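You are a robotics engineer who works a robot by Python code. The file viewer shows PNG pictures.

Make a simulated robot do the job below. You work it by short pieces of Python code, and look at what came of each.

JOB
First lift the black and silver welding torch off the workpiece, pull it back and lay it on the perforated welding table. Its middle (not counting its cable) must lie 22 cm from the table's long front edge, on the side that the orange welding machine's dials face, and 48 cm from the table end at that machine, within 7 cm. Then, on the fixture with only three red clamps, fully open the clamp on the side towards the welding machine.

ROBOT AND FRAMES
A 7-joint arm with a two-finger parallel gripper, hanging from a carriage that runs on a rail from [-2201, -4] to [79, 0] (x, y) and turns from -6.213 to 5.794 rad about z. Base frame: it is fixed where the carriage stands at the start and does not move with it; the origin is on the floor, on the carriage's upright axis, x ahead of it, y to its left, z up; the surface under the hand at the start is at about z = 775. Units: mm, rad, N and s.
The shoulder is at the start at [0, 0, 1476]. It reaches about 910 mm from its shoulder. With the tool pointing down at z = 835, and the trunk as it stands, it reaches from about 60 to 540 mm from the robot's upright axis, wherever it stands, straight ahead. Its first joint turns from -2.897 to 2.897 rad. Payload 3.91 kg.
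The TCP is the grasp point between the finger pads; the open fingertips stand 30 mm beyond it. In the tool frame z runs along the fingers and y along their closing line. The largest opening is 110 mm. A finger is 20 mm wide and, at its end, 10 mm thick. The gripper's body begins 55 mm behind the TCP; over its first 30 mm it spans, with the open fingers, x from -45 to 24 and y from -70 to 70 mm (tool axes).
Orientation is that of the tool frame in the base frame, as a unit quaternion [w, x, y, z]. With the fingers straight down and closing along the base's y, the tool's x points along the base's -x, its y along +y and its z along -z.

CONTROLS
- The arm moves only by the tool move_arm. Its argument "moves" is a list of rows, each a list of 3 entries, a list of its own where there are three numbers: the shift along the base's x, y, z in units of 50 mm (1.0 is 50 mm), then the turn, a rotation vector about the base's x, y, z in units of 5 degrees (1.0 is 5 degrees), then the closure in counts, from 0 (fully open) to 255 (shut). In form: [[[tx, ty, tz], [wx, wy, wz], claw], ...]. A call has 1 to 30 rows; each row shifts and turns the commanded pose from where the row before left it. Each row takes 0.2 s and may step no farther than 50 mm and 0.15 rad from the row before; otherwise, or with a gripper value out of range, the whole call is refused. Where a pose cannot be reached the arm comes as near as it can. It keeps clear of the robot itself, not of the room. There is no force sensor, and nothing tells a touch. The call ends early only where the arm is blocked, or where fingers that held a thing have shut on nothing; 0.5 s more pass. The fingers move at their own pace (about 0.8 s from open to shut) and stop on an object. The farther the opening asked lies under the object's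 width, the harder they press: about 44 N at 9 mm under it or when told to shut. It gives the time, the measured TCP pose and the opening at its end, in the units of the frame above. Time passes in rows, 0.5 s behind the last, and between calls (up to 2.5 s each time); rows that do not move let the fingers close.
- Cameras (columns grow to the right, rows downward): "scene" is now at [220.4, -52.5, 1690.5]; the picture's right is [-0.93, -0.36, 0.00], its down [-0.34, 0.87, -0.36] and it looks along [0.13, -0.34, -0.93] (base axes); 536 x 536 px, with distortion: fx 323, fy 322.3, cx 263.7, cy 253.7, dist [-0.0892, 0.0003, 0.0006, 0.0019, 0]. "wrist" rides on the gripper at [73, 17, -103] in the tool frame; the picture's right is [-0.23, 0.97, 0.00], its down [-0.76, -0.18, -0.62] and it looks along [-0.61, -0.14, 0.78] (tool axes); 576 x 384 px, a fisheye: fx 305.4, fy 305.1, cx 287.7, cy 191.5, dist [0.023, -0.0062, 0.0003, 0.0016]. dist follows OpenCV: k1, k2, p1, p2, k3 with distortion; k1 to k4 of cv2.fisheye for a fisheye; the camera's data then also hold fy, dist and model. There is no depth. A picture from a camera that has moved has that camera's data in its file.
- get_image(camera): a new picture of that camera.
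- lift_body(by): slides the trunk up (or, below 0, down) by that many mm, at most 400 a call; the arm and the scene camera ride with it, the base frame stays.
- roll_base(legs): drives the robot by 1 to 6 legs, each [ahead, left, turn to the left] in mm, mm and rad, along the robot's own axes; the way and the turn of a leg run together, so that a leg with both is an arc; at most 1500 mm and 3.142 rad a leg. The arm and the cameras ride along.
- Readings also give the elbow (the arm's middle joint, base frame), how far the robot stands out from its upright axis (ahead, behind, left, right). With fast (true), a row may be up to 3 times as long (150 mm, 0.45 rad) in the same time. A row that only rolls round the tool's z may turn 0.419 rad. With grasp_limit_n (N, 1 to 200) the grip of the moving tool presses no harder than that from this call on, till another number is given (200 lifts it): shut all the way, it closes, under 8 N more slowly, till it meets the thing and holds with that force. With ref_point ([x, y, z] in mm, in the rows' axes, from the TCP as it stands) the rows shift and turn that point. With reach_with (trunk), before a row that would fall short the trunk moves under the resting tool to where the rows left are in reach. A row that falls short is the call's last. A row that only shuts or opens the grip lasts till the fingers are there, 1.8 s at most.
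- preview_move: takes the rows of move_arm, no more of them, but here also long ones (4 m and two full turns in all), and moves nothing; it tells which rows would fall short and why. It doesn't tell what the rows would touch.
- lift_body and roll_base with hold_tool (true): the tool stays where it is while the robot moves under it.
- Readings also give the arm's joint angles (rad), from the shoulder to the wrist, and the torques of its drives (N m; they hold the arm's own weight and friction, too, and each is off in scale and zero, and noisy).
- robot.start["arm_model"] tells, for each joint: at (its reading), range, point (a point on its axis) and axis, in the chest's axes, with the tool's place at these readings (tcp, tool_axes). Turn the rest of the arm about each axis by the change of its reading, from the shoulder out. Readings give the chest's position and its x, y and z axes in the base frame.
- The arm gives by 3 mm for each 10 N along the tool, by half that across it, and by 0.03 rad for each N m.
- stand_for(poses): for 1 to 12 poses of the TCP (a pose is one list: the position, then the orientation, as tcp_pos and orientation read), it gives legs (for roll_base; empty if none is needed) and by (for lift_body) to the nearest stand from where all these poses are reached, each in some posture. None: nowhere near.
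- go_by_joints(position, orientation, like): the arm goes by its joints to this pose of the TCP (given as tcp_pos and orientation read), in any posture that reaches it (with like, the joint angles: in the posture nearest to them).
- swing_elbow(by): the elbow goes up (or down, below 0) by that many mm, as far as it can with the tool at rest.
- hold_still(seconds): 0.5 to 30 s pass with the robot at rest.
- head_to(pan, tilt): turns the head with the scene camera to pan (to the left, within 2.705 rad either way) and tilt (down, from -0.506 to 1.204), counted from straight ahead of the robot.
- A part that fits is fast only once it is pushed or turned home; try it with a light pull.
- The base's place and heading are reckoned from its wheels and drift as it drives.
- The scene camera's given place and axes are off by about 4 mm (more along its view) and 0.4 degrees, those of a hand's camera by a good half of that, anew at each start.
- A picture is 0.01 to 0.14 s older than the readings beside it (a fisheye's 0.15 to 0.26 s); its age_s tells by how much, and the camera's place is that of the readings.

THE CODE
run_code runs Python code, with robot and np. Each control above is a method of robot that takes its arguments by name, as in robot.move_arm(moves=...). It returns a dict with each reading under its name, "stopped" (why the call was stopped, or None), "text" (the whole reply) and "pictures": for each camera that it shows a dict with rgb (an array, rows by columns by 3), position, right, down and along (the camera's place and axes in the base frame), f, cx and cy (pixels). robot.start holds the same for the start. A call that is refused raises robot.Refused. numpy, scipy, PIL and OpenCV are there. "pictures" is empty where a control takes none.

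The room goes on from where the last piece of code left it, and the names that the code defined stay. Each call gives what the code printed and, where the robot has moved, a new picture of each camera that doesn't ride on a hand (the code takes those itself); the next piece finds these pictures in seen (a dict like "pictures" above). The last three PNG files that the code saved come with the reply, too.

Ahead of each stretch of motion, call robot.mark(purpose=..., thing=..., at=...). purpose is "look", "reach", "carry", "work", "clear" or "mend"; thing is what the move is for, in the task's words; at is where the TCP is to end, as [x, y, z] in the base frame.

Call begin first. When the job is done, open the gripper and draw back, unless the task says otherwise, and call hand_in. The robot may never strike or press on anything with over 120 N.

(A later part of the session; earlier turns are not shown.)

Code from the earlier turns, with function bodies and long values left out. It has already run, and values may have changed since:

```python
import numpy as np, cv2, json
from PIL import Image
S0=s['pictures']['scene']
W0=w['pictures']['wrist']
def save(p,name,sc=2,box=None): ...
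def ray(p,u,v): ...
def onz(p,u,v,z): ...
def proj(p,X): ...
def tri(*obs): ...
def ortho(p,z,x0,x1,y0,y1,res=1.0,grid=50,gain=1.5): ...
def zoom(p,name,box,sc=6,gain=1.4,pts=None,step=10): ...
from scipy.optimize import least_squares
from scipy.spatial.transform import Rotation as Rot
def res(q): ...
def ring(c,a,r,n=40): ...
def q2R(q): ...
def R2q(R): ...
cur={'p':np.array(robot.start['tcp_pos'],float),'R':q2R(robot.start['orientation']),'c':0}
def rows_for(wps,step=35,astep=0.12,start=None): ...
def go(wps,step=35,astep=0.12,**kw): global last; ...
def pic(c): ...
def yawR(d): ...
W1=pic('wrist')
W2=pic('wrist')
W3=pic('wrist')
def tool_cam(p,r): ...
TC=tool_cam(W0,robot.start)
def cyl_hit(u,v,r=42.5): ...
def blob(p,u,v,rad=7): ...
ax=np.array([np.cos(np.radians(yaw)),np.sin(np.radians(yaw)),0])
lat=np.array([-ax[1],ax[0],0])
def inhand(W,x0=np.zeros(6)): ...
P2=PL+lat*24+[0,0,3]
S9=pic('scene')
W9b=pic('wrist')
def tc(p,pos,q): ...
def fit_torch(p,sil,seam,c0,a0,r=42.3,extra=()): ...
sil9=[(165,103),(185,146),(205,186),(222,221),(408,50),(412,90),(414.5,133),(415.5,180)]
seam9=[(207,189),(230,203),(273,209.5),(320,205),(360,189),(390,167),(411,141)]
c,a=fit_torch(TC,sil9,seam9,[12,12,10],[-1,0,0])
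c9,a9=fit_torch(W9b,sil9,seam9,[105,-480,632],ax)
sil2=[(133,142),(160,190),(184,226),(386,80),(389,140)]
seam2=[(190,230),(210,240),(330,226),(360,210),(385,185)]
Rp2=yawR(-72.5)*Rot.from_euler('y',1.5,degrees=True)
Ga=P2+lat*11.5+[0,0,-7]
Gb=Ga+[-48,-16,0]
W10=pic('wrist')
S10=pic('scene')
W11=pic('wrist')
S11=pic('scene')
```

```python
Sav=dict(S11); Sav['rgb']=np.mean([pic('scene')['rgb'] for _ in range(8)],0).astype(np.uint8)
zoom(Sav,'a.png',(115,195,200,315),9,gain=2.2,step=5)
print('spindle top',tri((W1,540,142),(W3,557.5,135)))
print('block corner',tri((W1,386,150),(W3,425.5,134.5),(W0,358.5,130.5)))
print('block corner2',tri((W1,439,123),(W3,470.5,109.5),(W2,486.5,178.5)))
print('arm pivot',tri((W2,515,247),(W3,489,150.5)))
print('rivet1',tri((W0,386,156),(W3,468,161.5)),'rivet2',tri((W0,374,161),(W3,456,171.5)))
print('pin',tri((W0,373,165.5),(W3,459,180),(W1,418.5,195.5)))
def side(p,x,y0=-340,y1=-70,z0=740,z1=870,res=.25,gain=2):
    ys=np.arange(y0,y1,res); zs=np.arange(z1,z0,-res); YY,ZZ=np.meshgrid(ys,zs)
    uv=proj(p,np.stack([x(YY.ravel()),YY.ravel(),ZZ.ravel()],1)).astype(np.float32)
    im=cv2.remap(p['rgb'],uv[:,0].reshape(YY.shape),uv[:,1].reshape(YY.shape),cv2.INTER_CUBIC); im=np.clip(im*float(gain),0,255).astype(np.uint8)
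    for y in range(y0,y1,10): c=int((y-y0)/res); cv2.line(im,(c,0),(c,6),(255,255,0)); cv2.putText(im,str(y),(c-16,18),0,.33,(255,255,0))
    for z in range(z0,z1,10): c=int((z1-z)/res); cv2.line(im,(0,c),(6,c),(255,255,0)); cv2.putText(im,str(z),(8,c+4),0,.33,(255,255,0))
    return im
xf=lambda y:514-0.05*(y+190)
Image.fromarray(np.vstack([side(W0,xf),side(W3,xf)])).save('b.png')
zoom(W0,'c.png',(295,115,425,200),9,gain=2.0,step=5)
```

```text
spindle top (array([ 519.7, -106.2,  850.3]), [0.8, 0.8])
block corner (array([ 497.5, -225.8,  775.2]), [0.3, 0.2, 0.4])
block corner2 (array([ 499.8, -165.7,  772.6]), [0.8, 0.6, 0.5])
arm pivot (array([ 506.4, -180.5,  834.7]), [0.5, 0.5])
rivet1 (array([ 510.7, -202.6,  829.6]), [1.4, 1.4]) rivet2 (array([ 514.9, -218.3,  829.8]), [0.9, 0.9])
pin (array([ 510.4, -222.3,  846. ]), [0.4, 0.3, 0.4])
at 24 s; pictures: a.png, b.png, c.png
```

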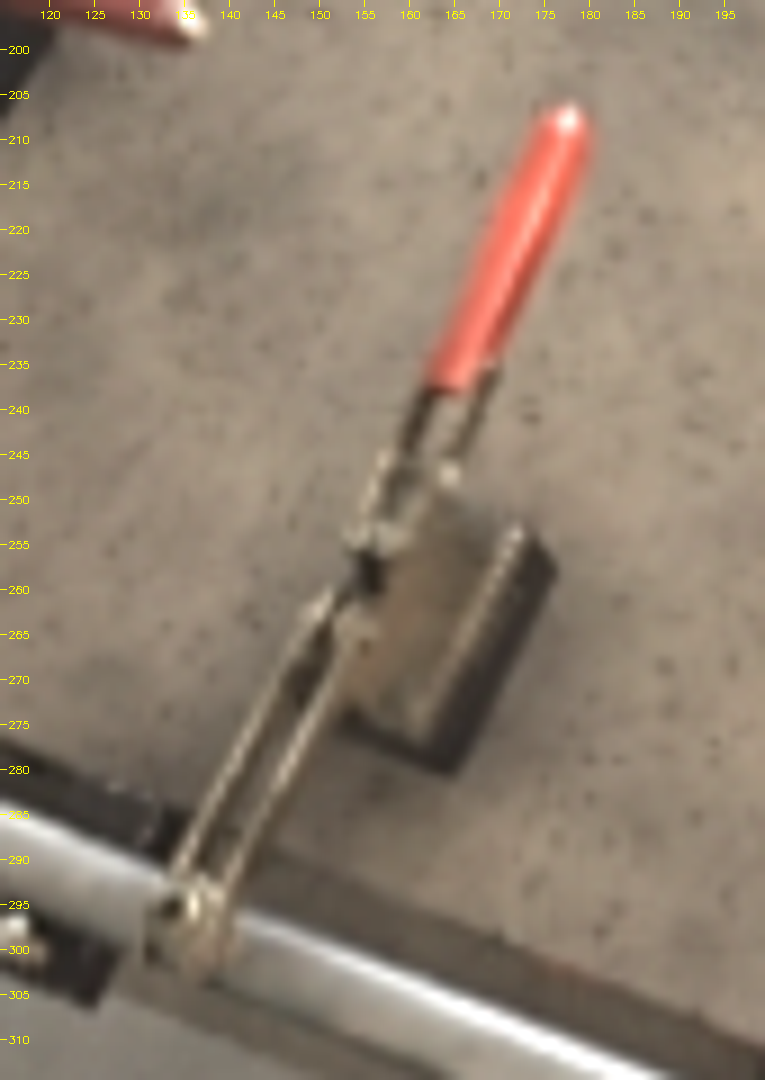

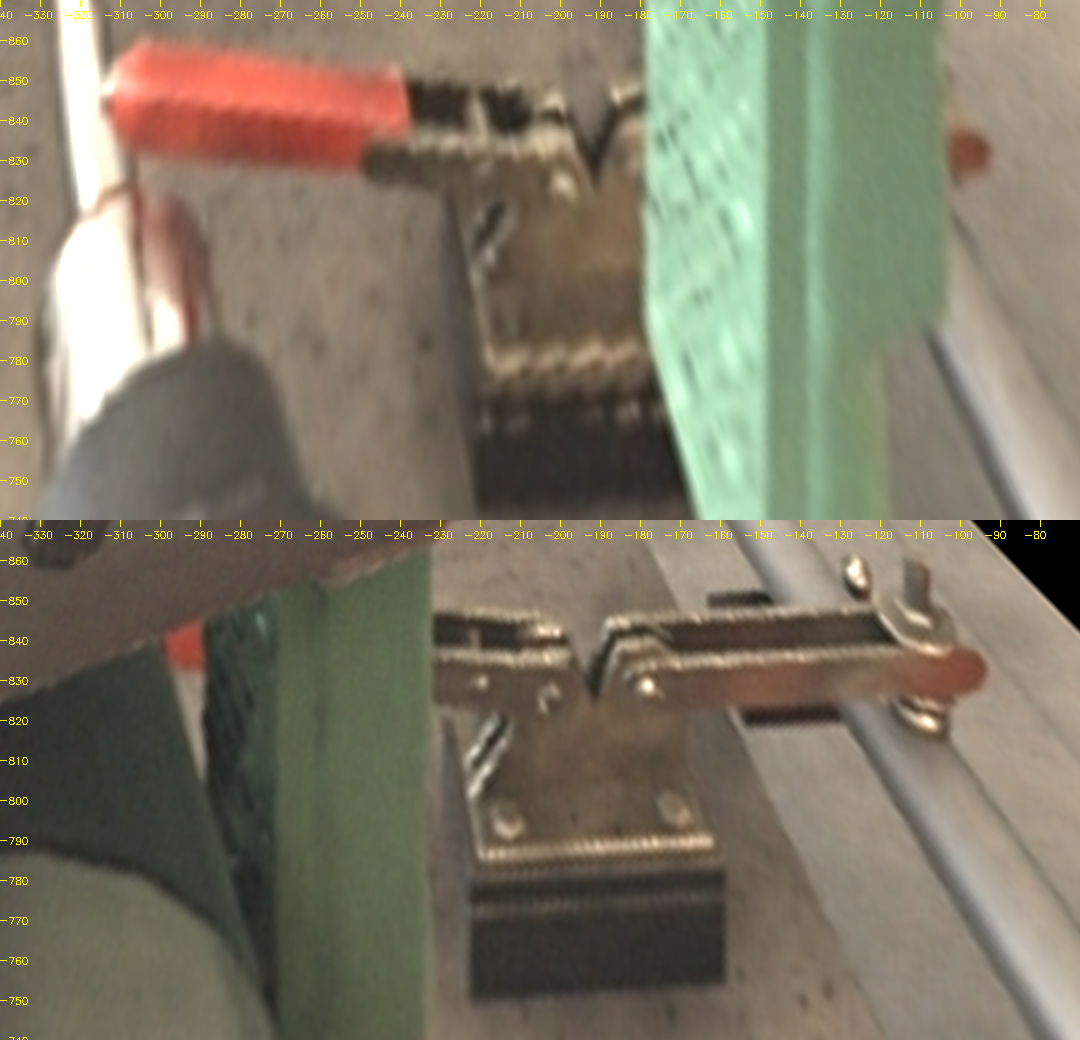

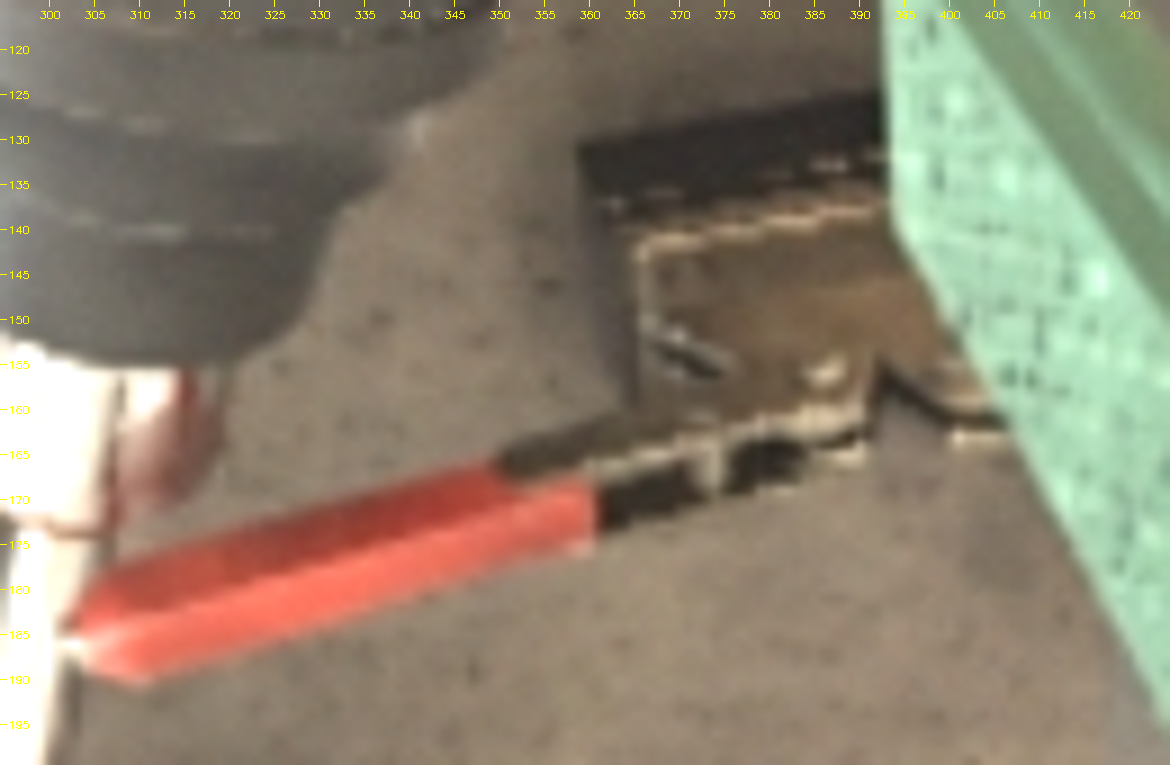

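```python
def Rel(e,yw=-90): return Rot.from_euler('z',yw+90,degrees=True)*Rot.from_euler('x',90-e,degrees=True)*yawR(-90)
print(Rel(55).as_matrix())
H=np.array([521,-203,827.]); Gc=np.array([523,-290,836.])
def arc(th): return H+Rot.from_euler('x',-th,degrees=True).apply(Gc-H)
for e in (70,65,60,55,50):
    wps=[(cur['p']+[0,0,100],None,0),([170,-470,930],Rel(85)),(Gc+[0,0,90],Rel(e)),(Gc,Rel(e))]+[(arc(t),Rel(e+t)) for t in (20,40,60,80)]
    rows,_=rows_for(wps,120,.4)
    print(e,len(rows),robot.preview_move(moves=rows)['text'])
    print('   ',robot.stand_for(poses=[list(Gc+[0,0,70])+R2q(Rel(e))]+[list(arc(t))+R2q(Rel(e+t)) for t in (0,40,80)])['text'].replace('\n',' '))
```

```text
[[-0.     1.    -0.   ]
 [ 0.819  0.     0.574]
 [ 0.574  0.    -0.819]]
70 12 every row is in reach
    legs: [[75.8, 0.2, 0.0]] by: -100.0
65 12 every row is in reach
    legs: [[75.8, 0.2, 0.0]] by: -100.0
60 12 every row is in reach
    legs: [[75.8, 0.2, 0.0]] by: -100.0
55 12 would fall short: row 8 (row 8: the arm is stretched; short by 12.0 mm and 0.0 rad; another posture of the arm reaches the last pose; with reach_with the robot looks for a place from which the rows are in reach)
    legs: [[75.8, 0.2, 0.0]] by: -100.0
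50 12 would fall short: row 8 (row 8: the arm is stretched; short by 52.0 mm and 0.0 rad; another posture of the arm reaches the last pose; with reach_with the robot looks for a place from which the rows are in reach)
    legs: [[75.8, 0.2, 0.0]] by: -100.0
at 24 s; pictures: scene
```

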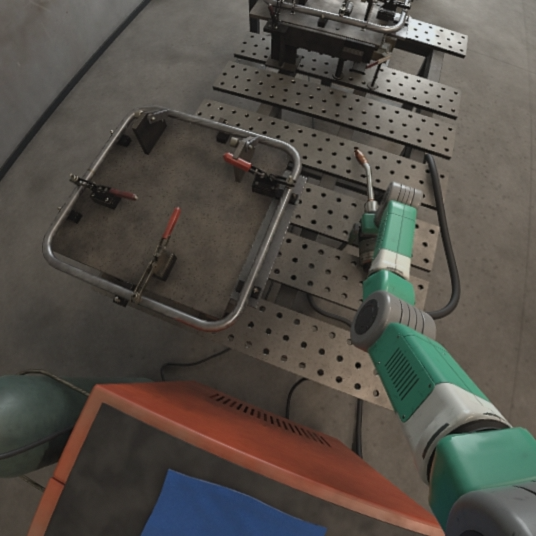

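```python
from scipy.spatial.transform import Slerp
p0=cur['p']+[0,0,90]
robot.mark(purpose='clear',thing='welding torch',at=p0.tolist())
r=go([(p0,None,0,24)])
Wt=pic('wrist')
pre=np.array([463,-310,925.]); c1=np.array([65,-510,990.]); c2=np.array([230,-420,1000.])
sl=Slerp([0,1],Rot.concatenate([cur['R'],Rel(55)]));wps=[]
ts=np.linspace(0,1,400);B=np.array([(1-s)**3*p0+3*s*(1-s)**2*c1+3*s*s*(1-s)*c2+s**3*pre for s in ts]);L=np.r_[0,np.cumsum(np.linalg.norm(np.diff(B,axis=0),axis=1))]
for t in np.linspace(0,1,18)[1:]:
    s=0.6*t+0.4*(3*t*t-2*t**3);i=min(399,np.searchsorted(L,s*L[-1]));wps.append((B[i],sl(float(np.clip((s-.15)/.85,0,1))),0 if t<.2 else 150))
print(np.array([w[0] for w in wps]).round())
pv=robot.preview_move(moves=rows_for(wps,48)[0])['text'];print(pv)
if pv.startswith('every'):
    robot.mark(purpose='reach',thing='clamp on the side towards the welding machine',at=Gc.tolist())
    r=go(wps,48);W12=pic('wrist')
    if not r['stopped']:
        r2=robot.roll_base(legs=[[60,0,0]]);print(r2['text']);cur['p']=cur['p']+[60,0,0]
    W13=pic('wrist');S13=pic('scene');save(W12,'a.png',2);save(W13,'b.png',2);zoom(S13,'c.png',(280,100,500,360),4,step=20)
```

```text
4 rows; stopped: None
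t: 24.7
tcp_pos: [62.5, -511.9, 724.1]
orientation: [-0.009, 0.592, 0.806, 0.006]
width: 110.0
joint angles: [1.108, 0.436, 0.515, 1.241, -0.218, -1.646, -0.328]
joint torques: [0.18, 16.34, -2.77, 6.41, -0.04, -0.06, -0.04]
elbow: [64.3, -170.1, 948.9]
joints allow a turn about the tool's z of: [3.84, -2.793]
trunk travel left (down, up): [-179.0, 401.0]
robot x, y, heading: [-2.7, 3.0, -0.002]
stands out: [313.0, 95.0, 95.0, 561.0]
chest position: [0.2, -0.3, 1256.0]
chest axes: [[1.0, 0.0, 0.0], [0.0, 1.0, 0.0], [0.0, 0.0, 1.0]]
head pan, tilt: [-1.201, 1.201]
err [ 0.877 -1.333  1.1  ] [-0.267 -0.025 -0.093]
[[  62. -510.  748.]
 [  65. -509.  775.]
 [  69. -507.  807.]
 [  78. -502.  842.]
 [  92. -495.  876.]
 [ 113. -484.  908.]
 [ 142. -469.  935.]
 [ 177. -451.  952.]
 [ 214. -432.  962.]
 [ 252. -413.  965.]
 [ 289. -394.  964.]
 [ 324. -377.  960.]
 [ 358. -360.  953.]
 [ 390. -345.  946.]
 [ 418. -331.  939.]
 [ 444. -319.  931.]
 [ 463. -310.  925.]]
every row is in reach
17 rows; stopped: None
t: 28.7
tcp_pos: [464.2, -310.0, 925.6]
orientation: [-0.213, 0.674, 0.675, 0.211]
width: 45.4
joint angles: [0.274, 1.471, 1.927, 0.991, -1.508, -1.805, 0.297]
joint torques: [-0.5, 23.07, -6.96, -2.09, 0.22, -0.52, -0.09]
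elbow: [331.7, -127.8, 1208.1]
joints allow a turn about the tool's z of: [2.618, -3.316]
trunk travel left (down, up): [-179.0, 401.0]
robot x, y, heading: [-2.7, 3.0, -0.002]
stands out: [520.0, 94.0, 94.0, 489.0]
chest position: [0.1, -0.4, 1256.5]
chest axes: [[1.0, 0.0, -0.0001], [0.0, 1.0, -0.0001], [0.0001, 0.0001, 1.0]]
head pan, tilt: [-1.201, 1.201]
err [1.2 0.  0.6] [-0.103  0.13   0.126]
t: 29.9
tcp_pos: [523.9, -311.0, 926.2]
orientation: [-0.213, 0.674, 0.675, 0.212]
width: 45.4
joint angles: [0.271, 1.473, 1.927, 0.997, -1.506, -1.805, 0.293]
joint torques: [-0.13, 22.97, -6.91, -1.9, 0.17, -0.6, -0.03]
elbow: [388.9, -127.6, 1208.8]
trunk travel left (down, up): [-179.0, 401.0]
robot x, y, heading: [59.3, 0.0, 0.007]
stands out: [519.0, 94.0, 94.0, 488.0]
chest position: [60.1, 0.9, 1257.1]
chest axes: [[1.0, 0.0, 0.0001], [0.0, 1.0, 0.0], [-0.0001, 0.0, 1.0]]
head pan, tilt: [-1.201, 1.201]
at 30 s; pictures: scene, a.png, b.png, c.png
```

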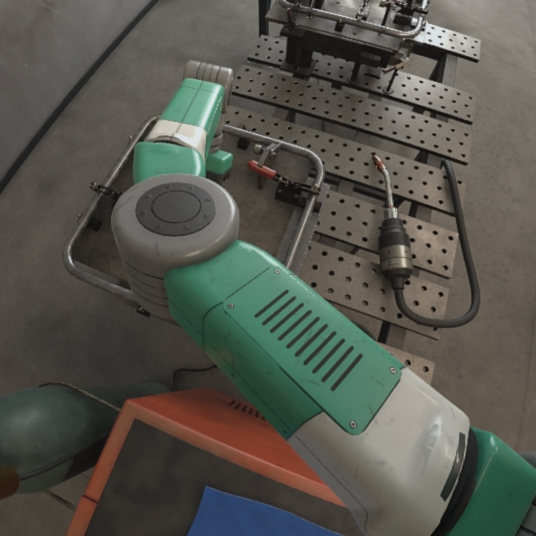

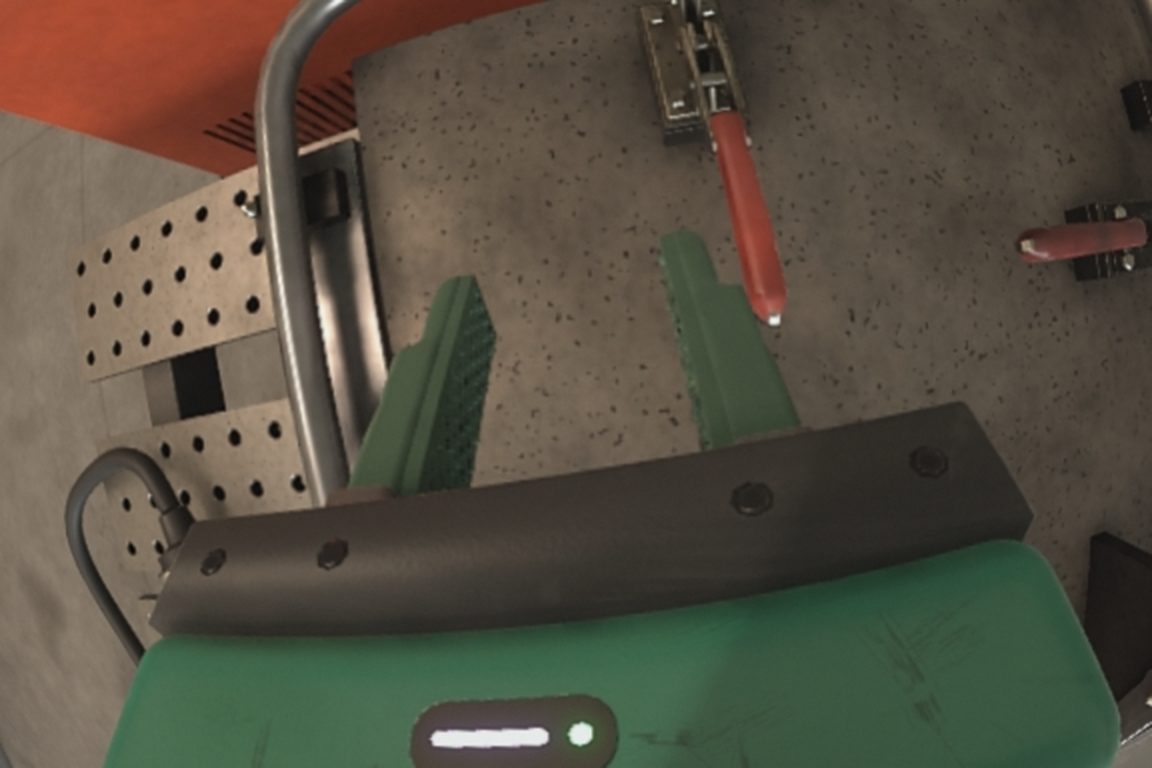

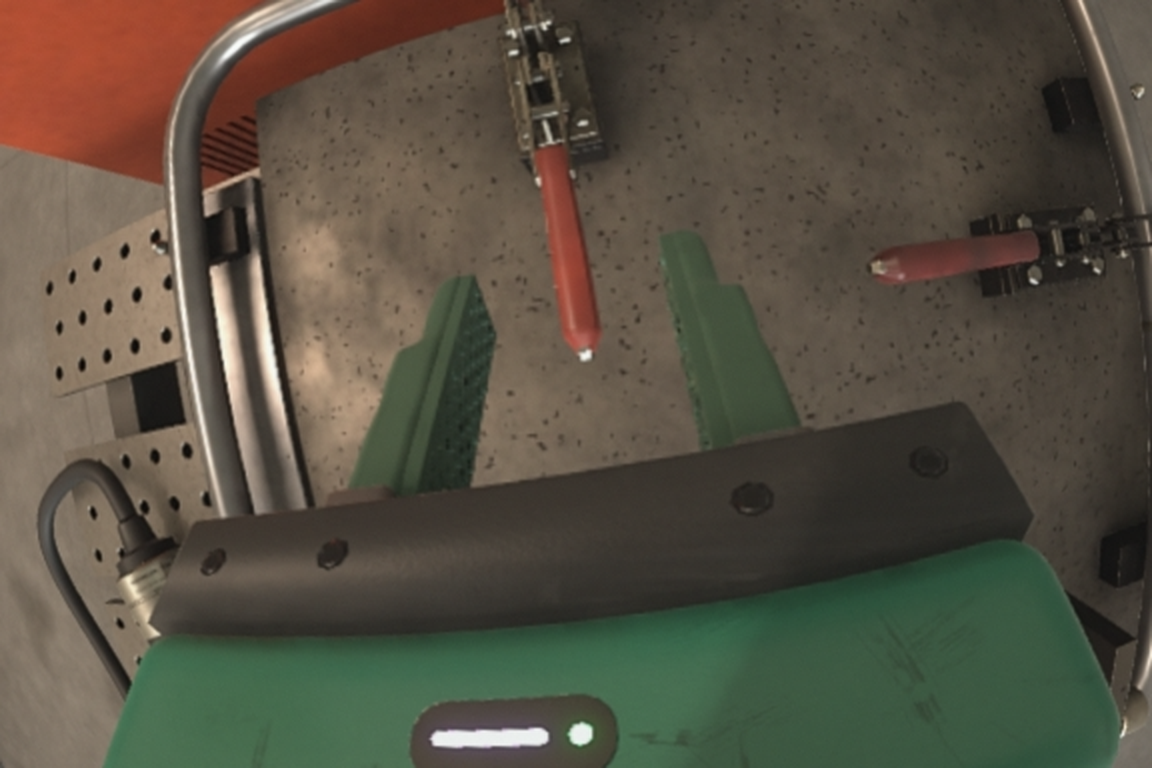

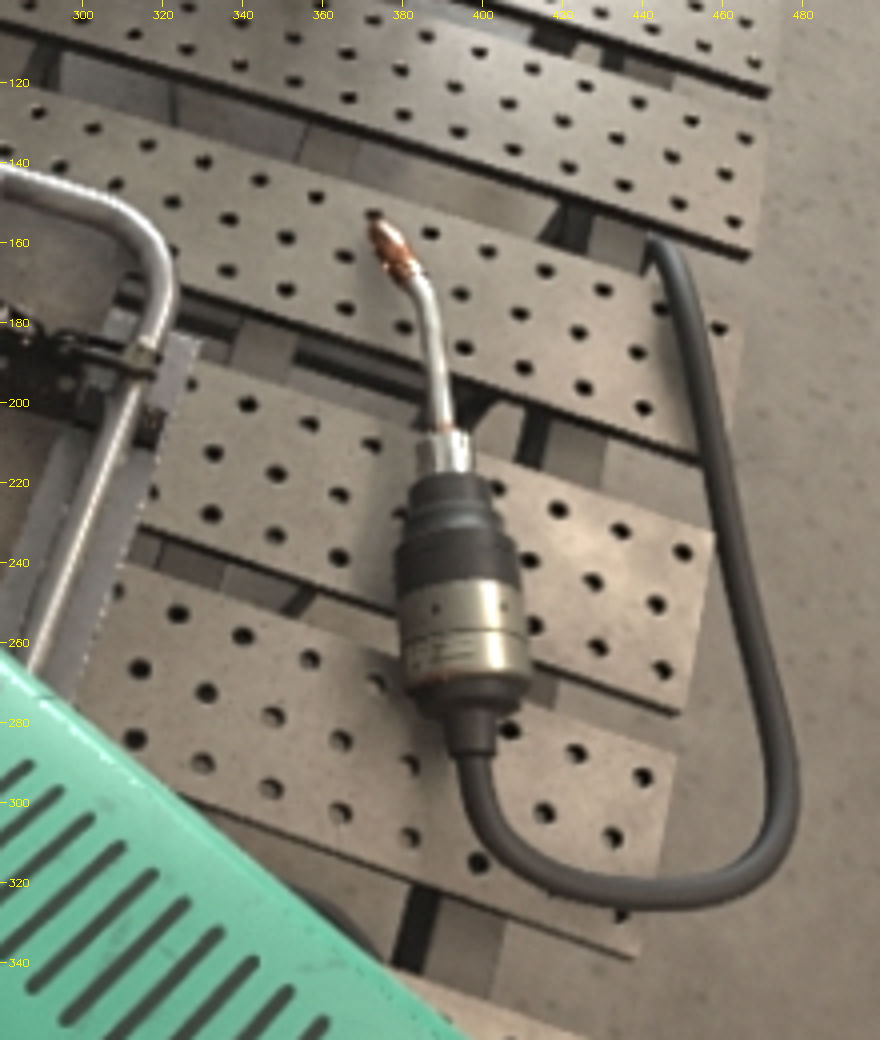

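```python
tip=onz(S13,373.5,154.5,600);back=onz(S13,397.5,287.5,635);ex=onz(S13,449.5,276.5,591)[0];print(tip,back,(tip+back)/2,'front edge',ex,'end about',onz(S13,438,338,591)[1]+218)
zoom(W13,'a.png',(235,0,325,110),9,gain=2,step=5);zoom(W12,'b.png',(305,0,395,110),9,gain=2,step=5)
print('tip',tri((W12,387,160.5),(W13,292.5,178)),tri((W12,387,160.5),(W13,292.5,178),(W0,302,186)))
print('pin',tri((W12,357.5,48),(W13,274,65)))
```

```text
[ 189.457 -835.329  600.   ] [  25.355 -394.794  635.   ] [ 107.406 -615.062  617.5  ] front edge -128.07907049209012 end about -94.78759609349112
tip (array([ 517.1, -310.5,  860.4]), [0.4, 0.4]) (array([ 517. , -311.4,  853.2]), [1.9, 0.9, 1.9])
pin (array([ 517.2, -229.3,  843.8]), [0.5, 0.5])
at 30 s; pictures: a.png, b.png
```

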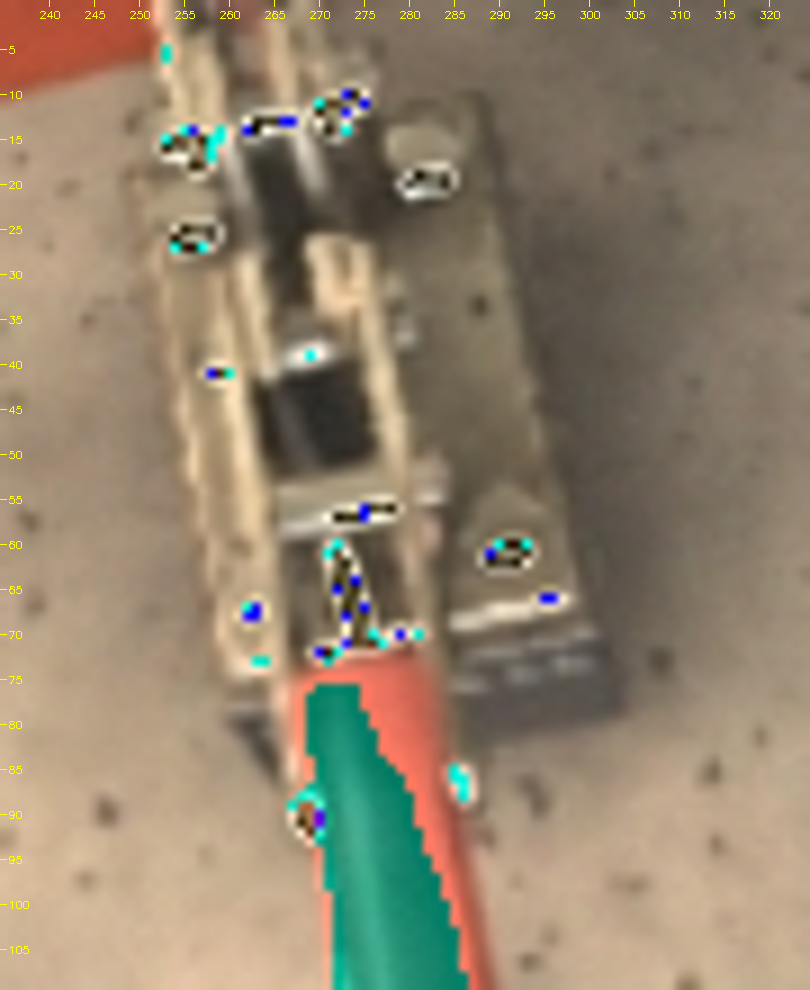

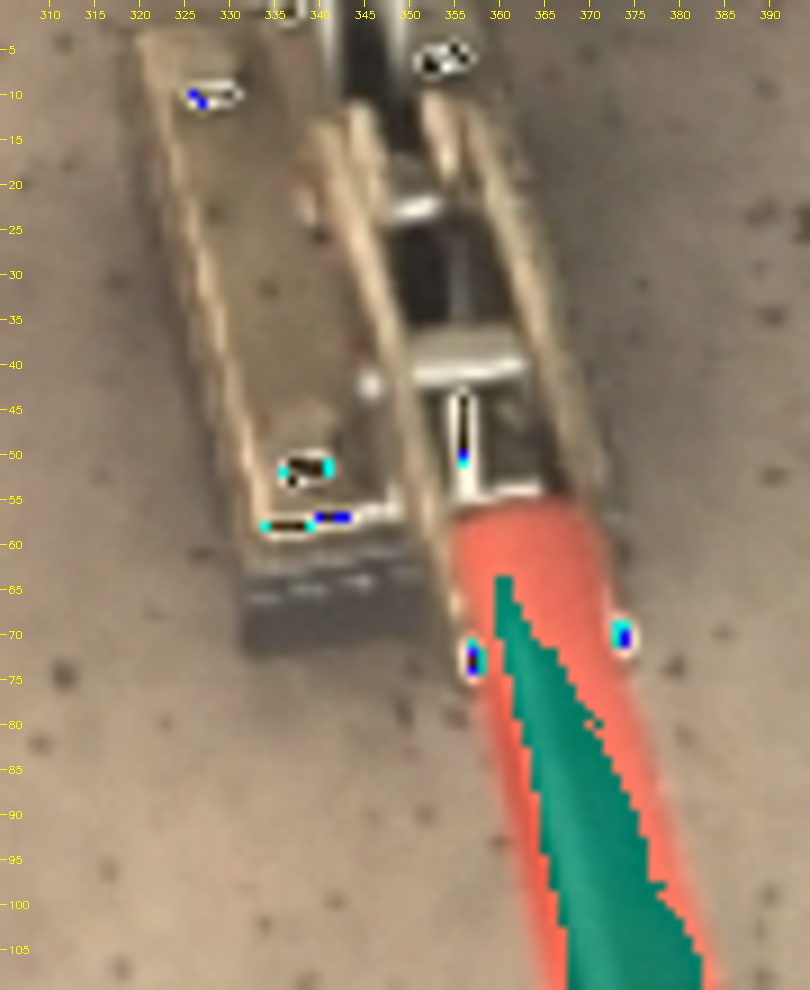

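```python
print('tip',tri((W12,387,160.5),(W0,302,186)))
print('rivet1 near',tri((W12,338.8,22.5),(W3,468,161.5)),tri((W12,338.8,22.5),(W0,386,156)),tri((W13,258.8,41),(W3,468,161.5)),tri((W13,258.8,41),(W12,338.8,22.5)))
print('rivet2 near',tri((W12,345.7,42),(W3,456,171.5)))
print('strap end',tri((W12,357,72.5),(W1,384,205)),tri((W12,357,72.5),(W0,349.5,166)),tri((W12,357,72.5),(W13,269,90)))
print('block corner',tri((W12,331.5,72.5),(W3,425.5,134.5)),onz(W12,331.5,72.5,775),onz(W13,304,78.5,775))
for nm,uv,z in [('pivot',(269,39),832),('pin2',(273,55.5),836),('red start',(274.5,73),843),('red mid',(286,140),850),('tip',(292.5,178),850)]: print(nm,onz(W13,*uv,z))
for nm,uv,z in [('pivot',(350.5,22),832),('red start',(361.5,56),843),('tip',(387,160.5),850)]: print('W12',nm,onz(W12,*uv,z))
xf=lambda y:517.5+0*y
Image.fromarray(np.vstack([side(W0,xf,gain=1.7),side(W1,xf,gain=1.7)])).save('b.png')
# finger tips as seen by the wrist camera
for uv in [(235,138),(331,118),(247,168)]: print(onz(TC,*uv,30))
```

```text
tip (array([ 518.9, -311.9,  849.9]), [1.7, 1.7])
rivet1 near (array([ 510. , -202.6,  831.7]), [2.0, 2.0]) (array([ 510.4, -200.7,  830.8]), [0.8, 0.8]) (array([ 508. , -204. ,  832.9]), [0.9, 0.9]) (array([ 509.2, -206. ,  841.1]), [0.9, 0.9])
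rivet2 near (array([ 511.4, -219.4,  833.8]), [0.8, 0.8])
strap end (array([ 511.9, -247.7,  838. ]), [2.9, 2.9]) (array([ 512.5, -247.7,  836.9]), [3.1, 3.1]) (array([ 511.5, -249.3,  851.1]), [0.3, 0.3])
block corner (array([ 500.1, -223.5,  773.2]), [2.2, 2.2]) [ 500.478 -221.88   775.   ] [ 534.716 -223.028  775.   ]
pivot [ 516.01 -202.97  832.  ]
pin2 [ 516.995 -219.162  836.   ]
red start [ 516.394 -235.616  843.   ]
red mid [ 516.317 -285.415  850.   ]
tip [ 515.902 -310.999  850.   ]
W12 pivot [ 519.425 -201.719  832.   ]
W12 red start [ 518.721 -234.958  843.   ]
W12 tip [ 519.185 -310.233  850.   ]
[  9.482 -25.035  30.   ]
[ 9.445 22.804 30.   ]
[ -9.131 -24.582  30.   ]
at 30 s; pictures: b.png
```

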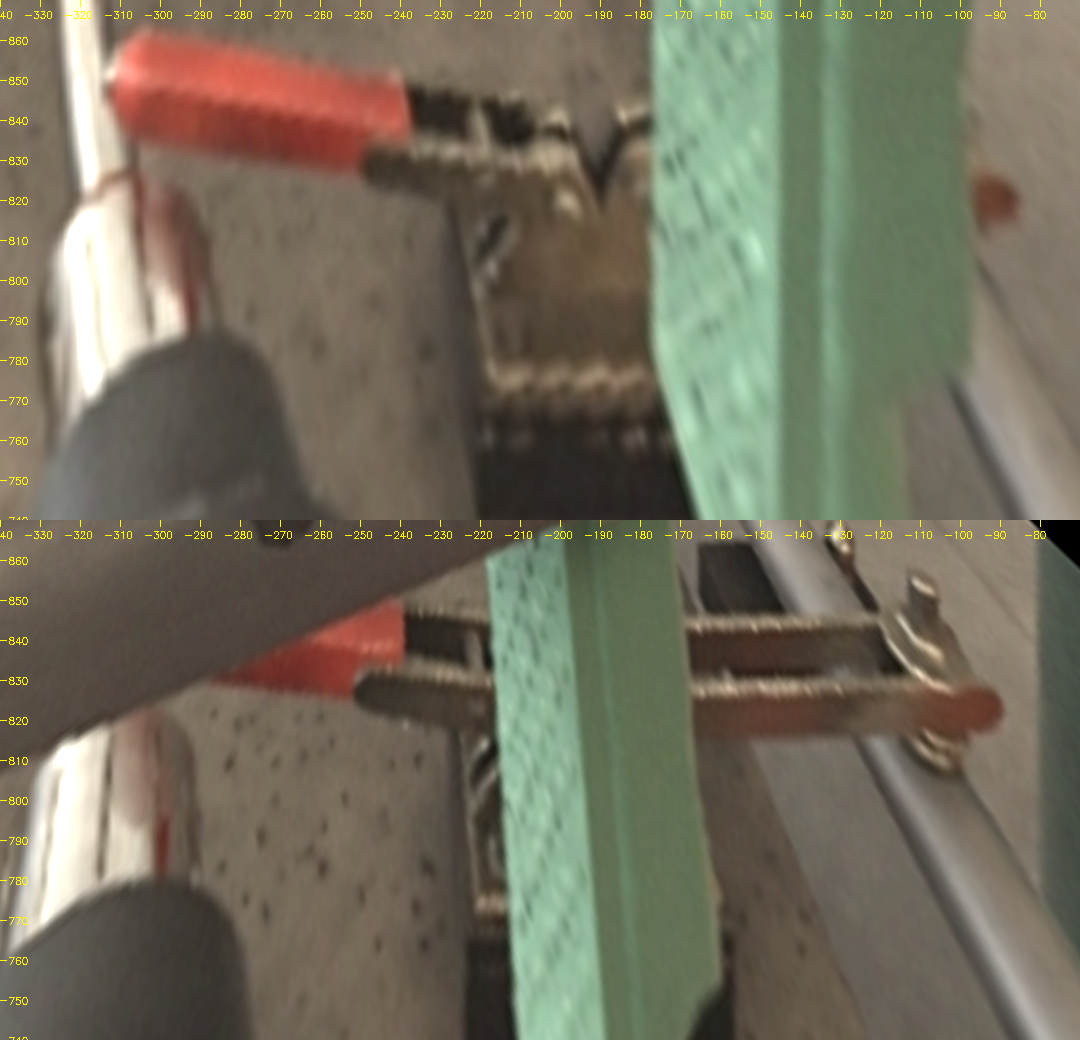

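```python
H=np.array([517.5,-203,831.]); Gc=np.array([517.5,-288,845.])
cur['p']=np.array([523.3,-310.7,925.7])
robot.mark(purpose='reach',thing='clamp on the side towards the welding machine',at=Gc.tolist())
r=go([(Gc+[0,-5,18],Rel(55),150,22),(Gc,Rel(55),150,10),(Gc,Rel(55),255)],grasp_limit_n=35)
W14=pic('wrist');save(W14,'a.png',2)
print(robot.preview_move(moves=rows_for([(arc(t),Rel(55+t)) for t in range(5,101,5)])[0])['text'])
```

```text
6 rows; stopped: None
t: 32.6
tcp_pos: [518.3, -286.6, 845.8]
orientation: [-0.212, 0.673, 0.676, 0.212]
width: 11.8
joint angles: [0.262, 1.354, 1.984, 0.949, -1.445, -1.693, 0.291]
joint torques: [1.18, 20.89, -6.82, -0.4, -0.61, -1.44, -0.06]
elbow: [384.2, -124.0, 1167.8]
joints allow a turn about the tool's z of: [2.618, -3.316]
trunk travel left (down, up): [-179.0, 401.0]
robot x, y, heading: [59.6, 0.0, 0.007]
stands out: [515.0, 94.0, 94.0, 465.0]
chest position: [61.6, 0.2, 1255.9]
chest axes: [[1.0, 0.0001, 0.0008], [-0.0001, 1.0, -0.0002], [-0.0008, 0.0002, 1.0]]
head pan, tilt: [-1.201, 1.201]
err [0.8 1.4 0.8] [-0.103 -0.073  0.232]
every row is in reach
at 33 s; pictures: scene, a.png
```

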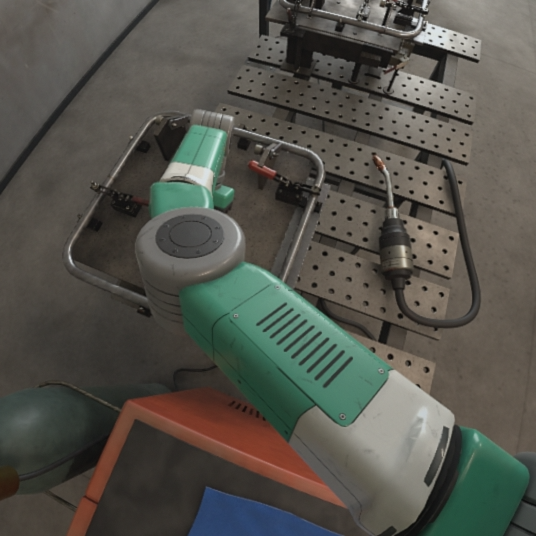

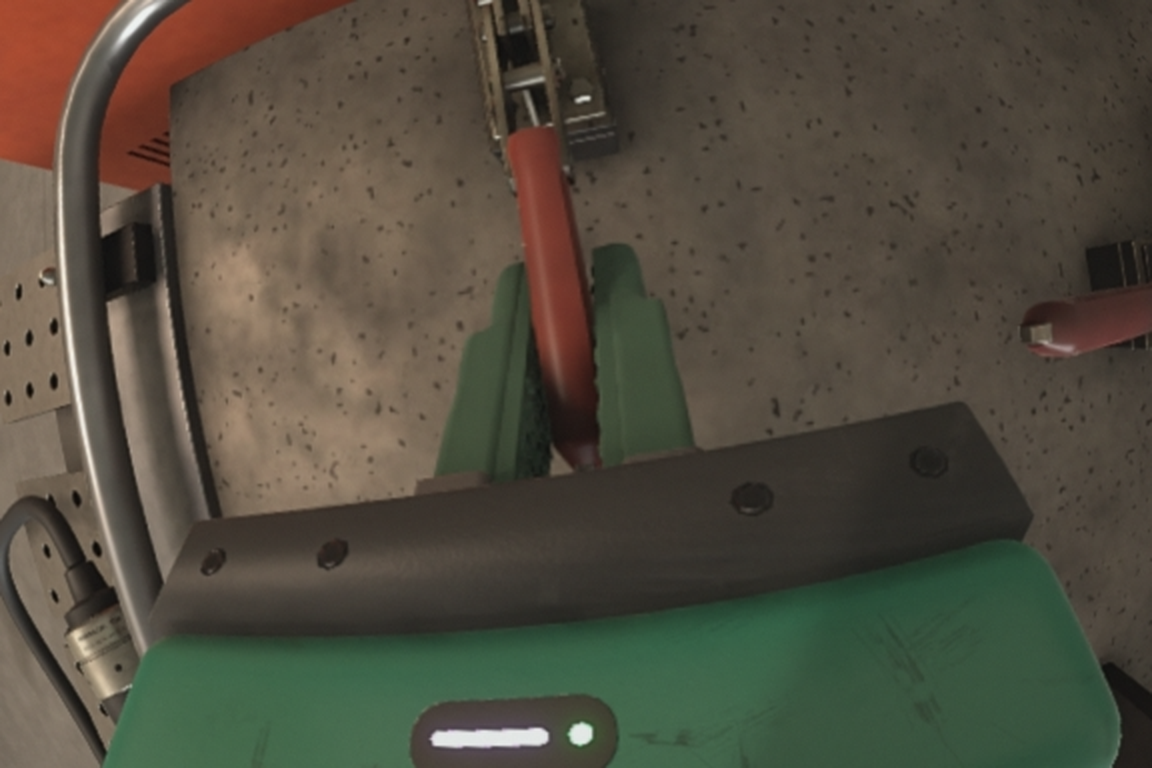

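```python
robot.mark(purpose='work',thing='clamp on the side towards the welding machine',at=arc(65).tolist())
r=go([(arc(t),Rel(55+t),255) for t in (2,5,9,13,17,22,27,32,36,40)])
W15=pic('wrist');S15=pic('scene');save(W15,'a.png',2);zoom(S15,'b.png',(50,130,300,360),4,step=20)
```

```text
10 rows; stopped: None
t: 34.8
tcp_pos: [519.2, -259.7, 898.1]
orientation: [0.032, 0.706, 0.707, -0.031]
width: 11.9
joint angles: [-0.318, 1.396, 1.805, 1.606, -1.405, -1.262, 0.248]
joint torques: [-0.22, 16.76, -8.08, 0.49, -0.17, -0.46, -0.06]
elbow: [400.3, 72.2, 1186.0]
joints allow a turn about the tool's z of: [2.618, -3.316]
trunk travel left (down, up): [-179.0, 401.0]
robot x, y, heading: [59.5, -0.1, 0.007]
stands out: [515.0, 94.0, 143.0, 299.0]
chest position: [61.1, 0.3, 1256.3]
chest axes: [[1.0, -0.0001, 0.0004], [0.0001, 1.0, 0.0], [-0.0004, 0.0, 1.0]]
head pan, tilt: [-1.201, 1.201]
err [ 1.7   -0.585  1.738] [-0.106 -0.077  0.084]
at 35 s; pictures: scene, a.png, b.png
```

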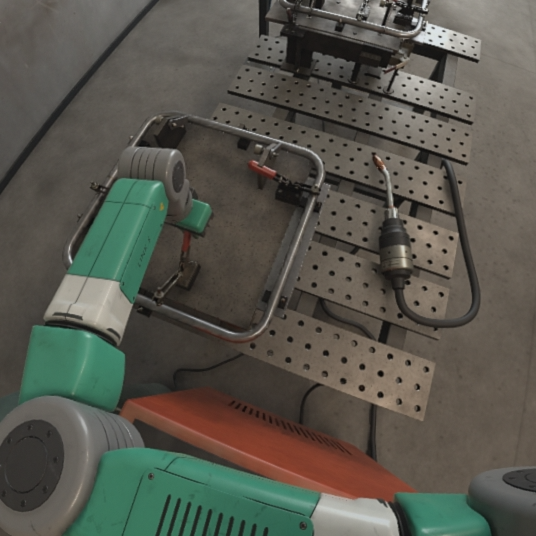

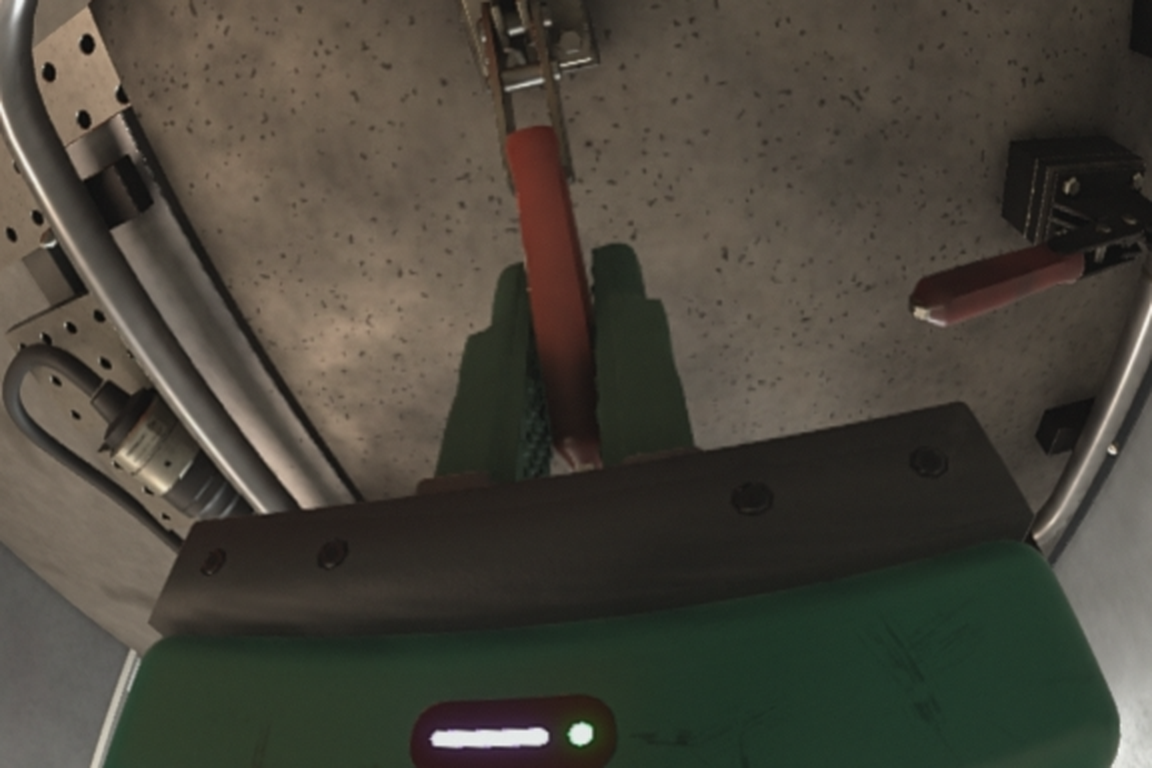

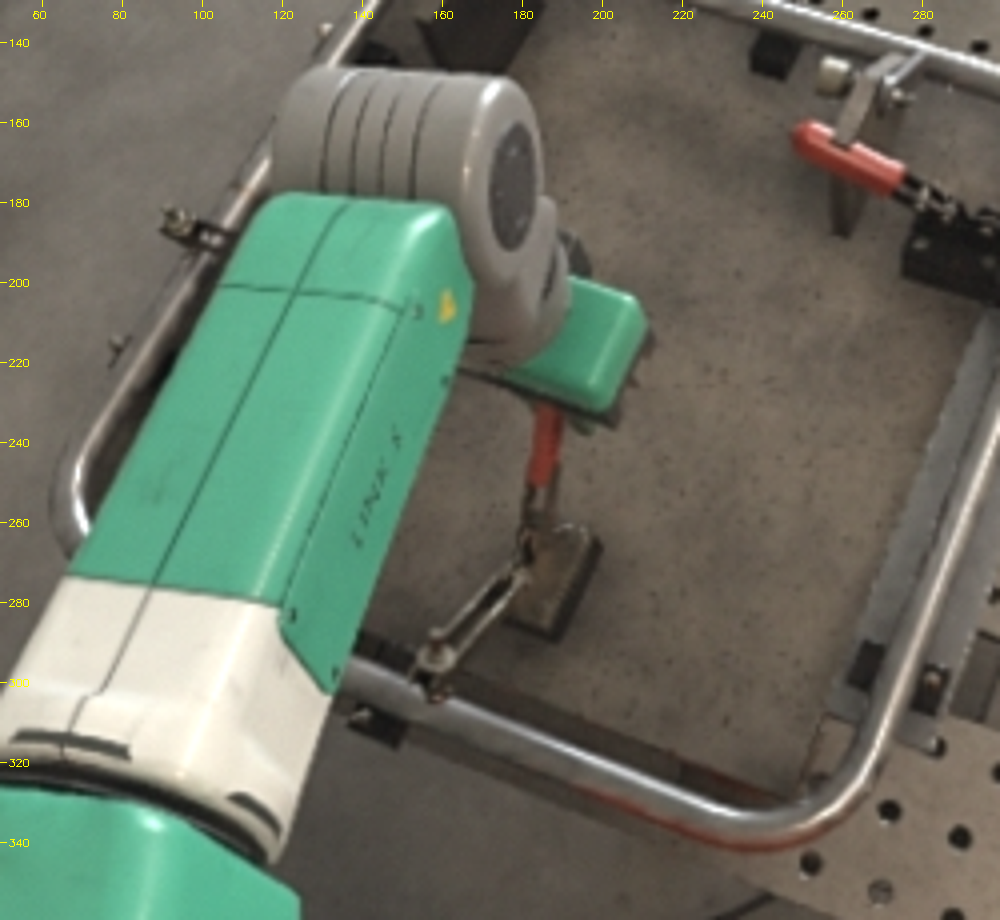

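```python
def onx(p,u,v,x):
    o,d=ray(p,u,v); return o+d*(x-o[0])/d[0]
PA=np.array([517.5,-179,832.])
pts=[PA+75*np.array([0,np.cos(a),np.sin(a)]) for a in np.radians(np.arange(0,101,10))]+[PA,H]
zoom(S15,'a.png',(130,220,215,320),9,gain=1.9,step=5,pts=np.array(pts))
for z in (1000,1100,1200,1300): print(z,onz(S0,37,449,z).round(),onz(S0,58,442,z).round(),onz(S13,10,482,z).round(),onz(S0,28,424,z).round())
print(tri((S0,58,442),(S13,10,482)))
```

```text
1000 [ 592.  256. 1000.] [ 556.  224. 1000.] [ 551.  217. 1000.] [ 635.  223. 1000.]
1100 [ 538.  212. 1100.] [ 507.  184. 1100.] [ 494.  160. 1100.] [ 575.  183. 1100.]
1200 [ 484.  167. 1200.] [ 459.  144. 1200.] [ 436.  102. 1200.] [ 515.  144. 1200.]
1300 [ 430.  122. 1300.] [ 410.  104. 1300.] [ 379.   45. 1300.] [ 455.  104. 1300.]
(array([575.7, 240.6, 958.3]), [0.5, 0.5])
at 35 s; pictures: a.png
```

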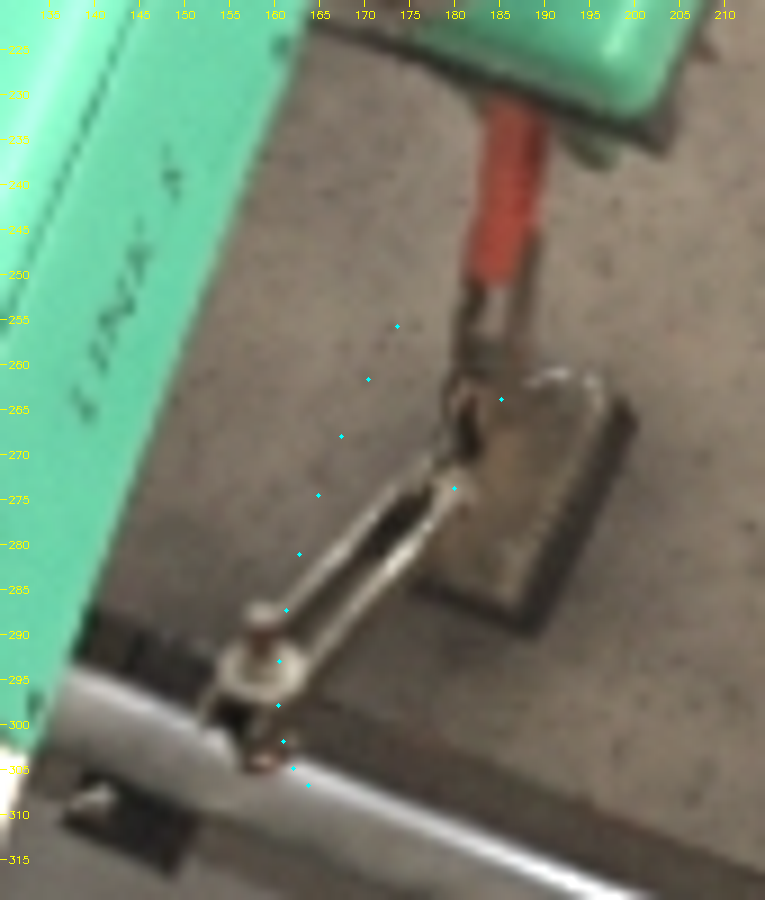

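```python
def red_top(W):
    a=W['rgb'].astype(float); s=(a[30:140,259:273,0]/(a[30:140,259:273,1]+1)).mean(1); i=np.argmax(s>1.7); return 30+i-(s[i]-1.7)/(s[i]-s[i-1])
print(red_top(W14),red_top(W15))
def ang(p): 
    v=np.array(p)-H; g=Gc-H; return np.degrees(np.arctan2(v[2],-v[1])-np.arctan2(g[2],-g[1])),np.hypot(v[1],v[2])
print(ang(last['tcp_pos']))
import io,contextlib
th=40; rt0=red_top(W15)
def swing(seq):
    global th,Wn
    with contextlib.redirect_stdout(io.StringIO()): r=go([(arc(t),Rel(55+t),255) for t in seq])
    th=seq[-1]; Wn=pic('wrist'); a,rad=ang(r['tcp_pos']); e=np.degrees((q2R(r['orientation'])*Rel(55+th).inv()).as_rotvec())
    print(th,'meas',round(a,1),round(rad,1),'rot err',e,'red',round(red_top(Wn),1),r['width'],r['joint torques'],r['elbow'],r['stopped'])
    return r['stopped'] or a<th-1.0 or abs(red_top(Wn)-rt0)>2 or e[0]>1.0
for seq in [(43,47,51,55),(58.5,62),(65.5,69)]:
    if swing(seq): break
Sn=pic('scene');save(Wn,'a.png',2);zoom(Sn,'b.png',(50,130,300,360),4,step=20)
```

```text
64.38328567507617 63.7639673031461
(np.float64(40.448961752784925), np.float64(87.84816446574169))
55 meas 55.9 90.2 rot err [-0.124 -0.08   0.014] red 64.0 11.9 [-0.37, 15.3, -7.29, 1.73, -0.32, -0.59, -0.15] [373.4, 143.1, 1162.2] None
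62 meas 62.9 89.8 rot err [ 0.009 -0.019 -0.079] red 75.4 11.8 [0.23, 14.49, -7.14, 1.32, -0.39, -0.24, 0.1] [358.3, 165.4, 1145.7] None
at 37 s; pictures: scene, a.png, b.png
```

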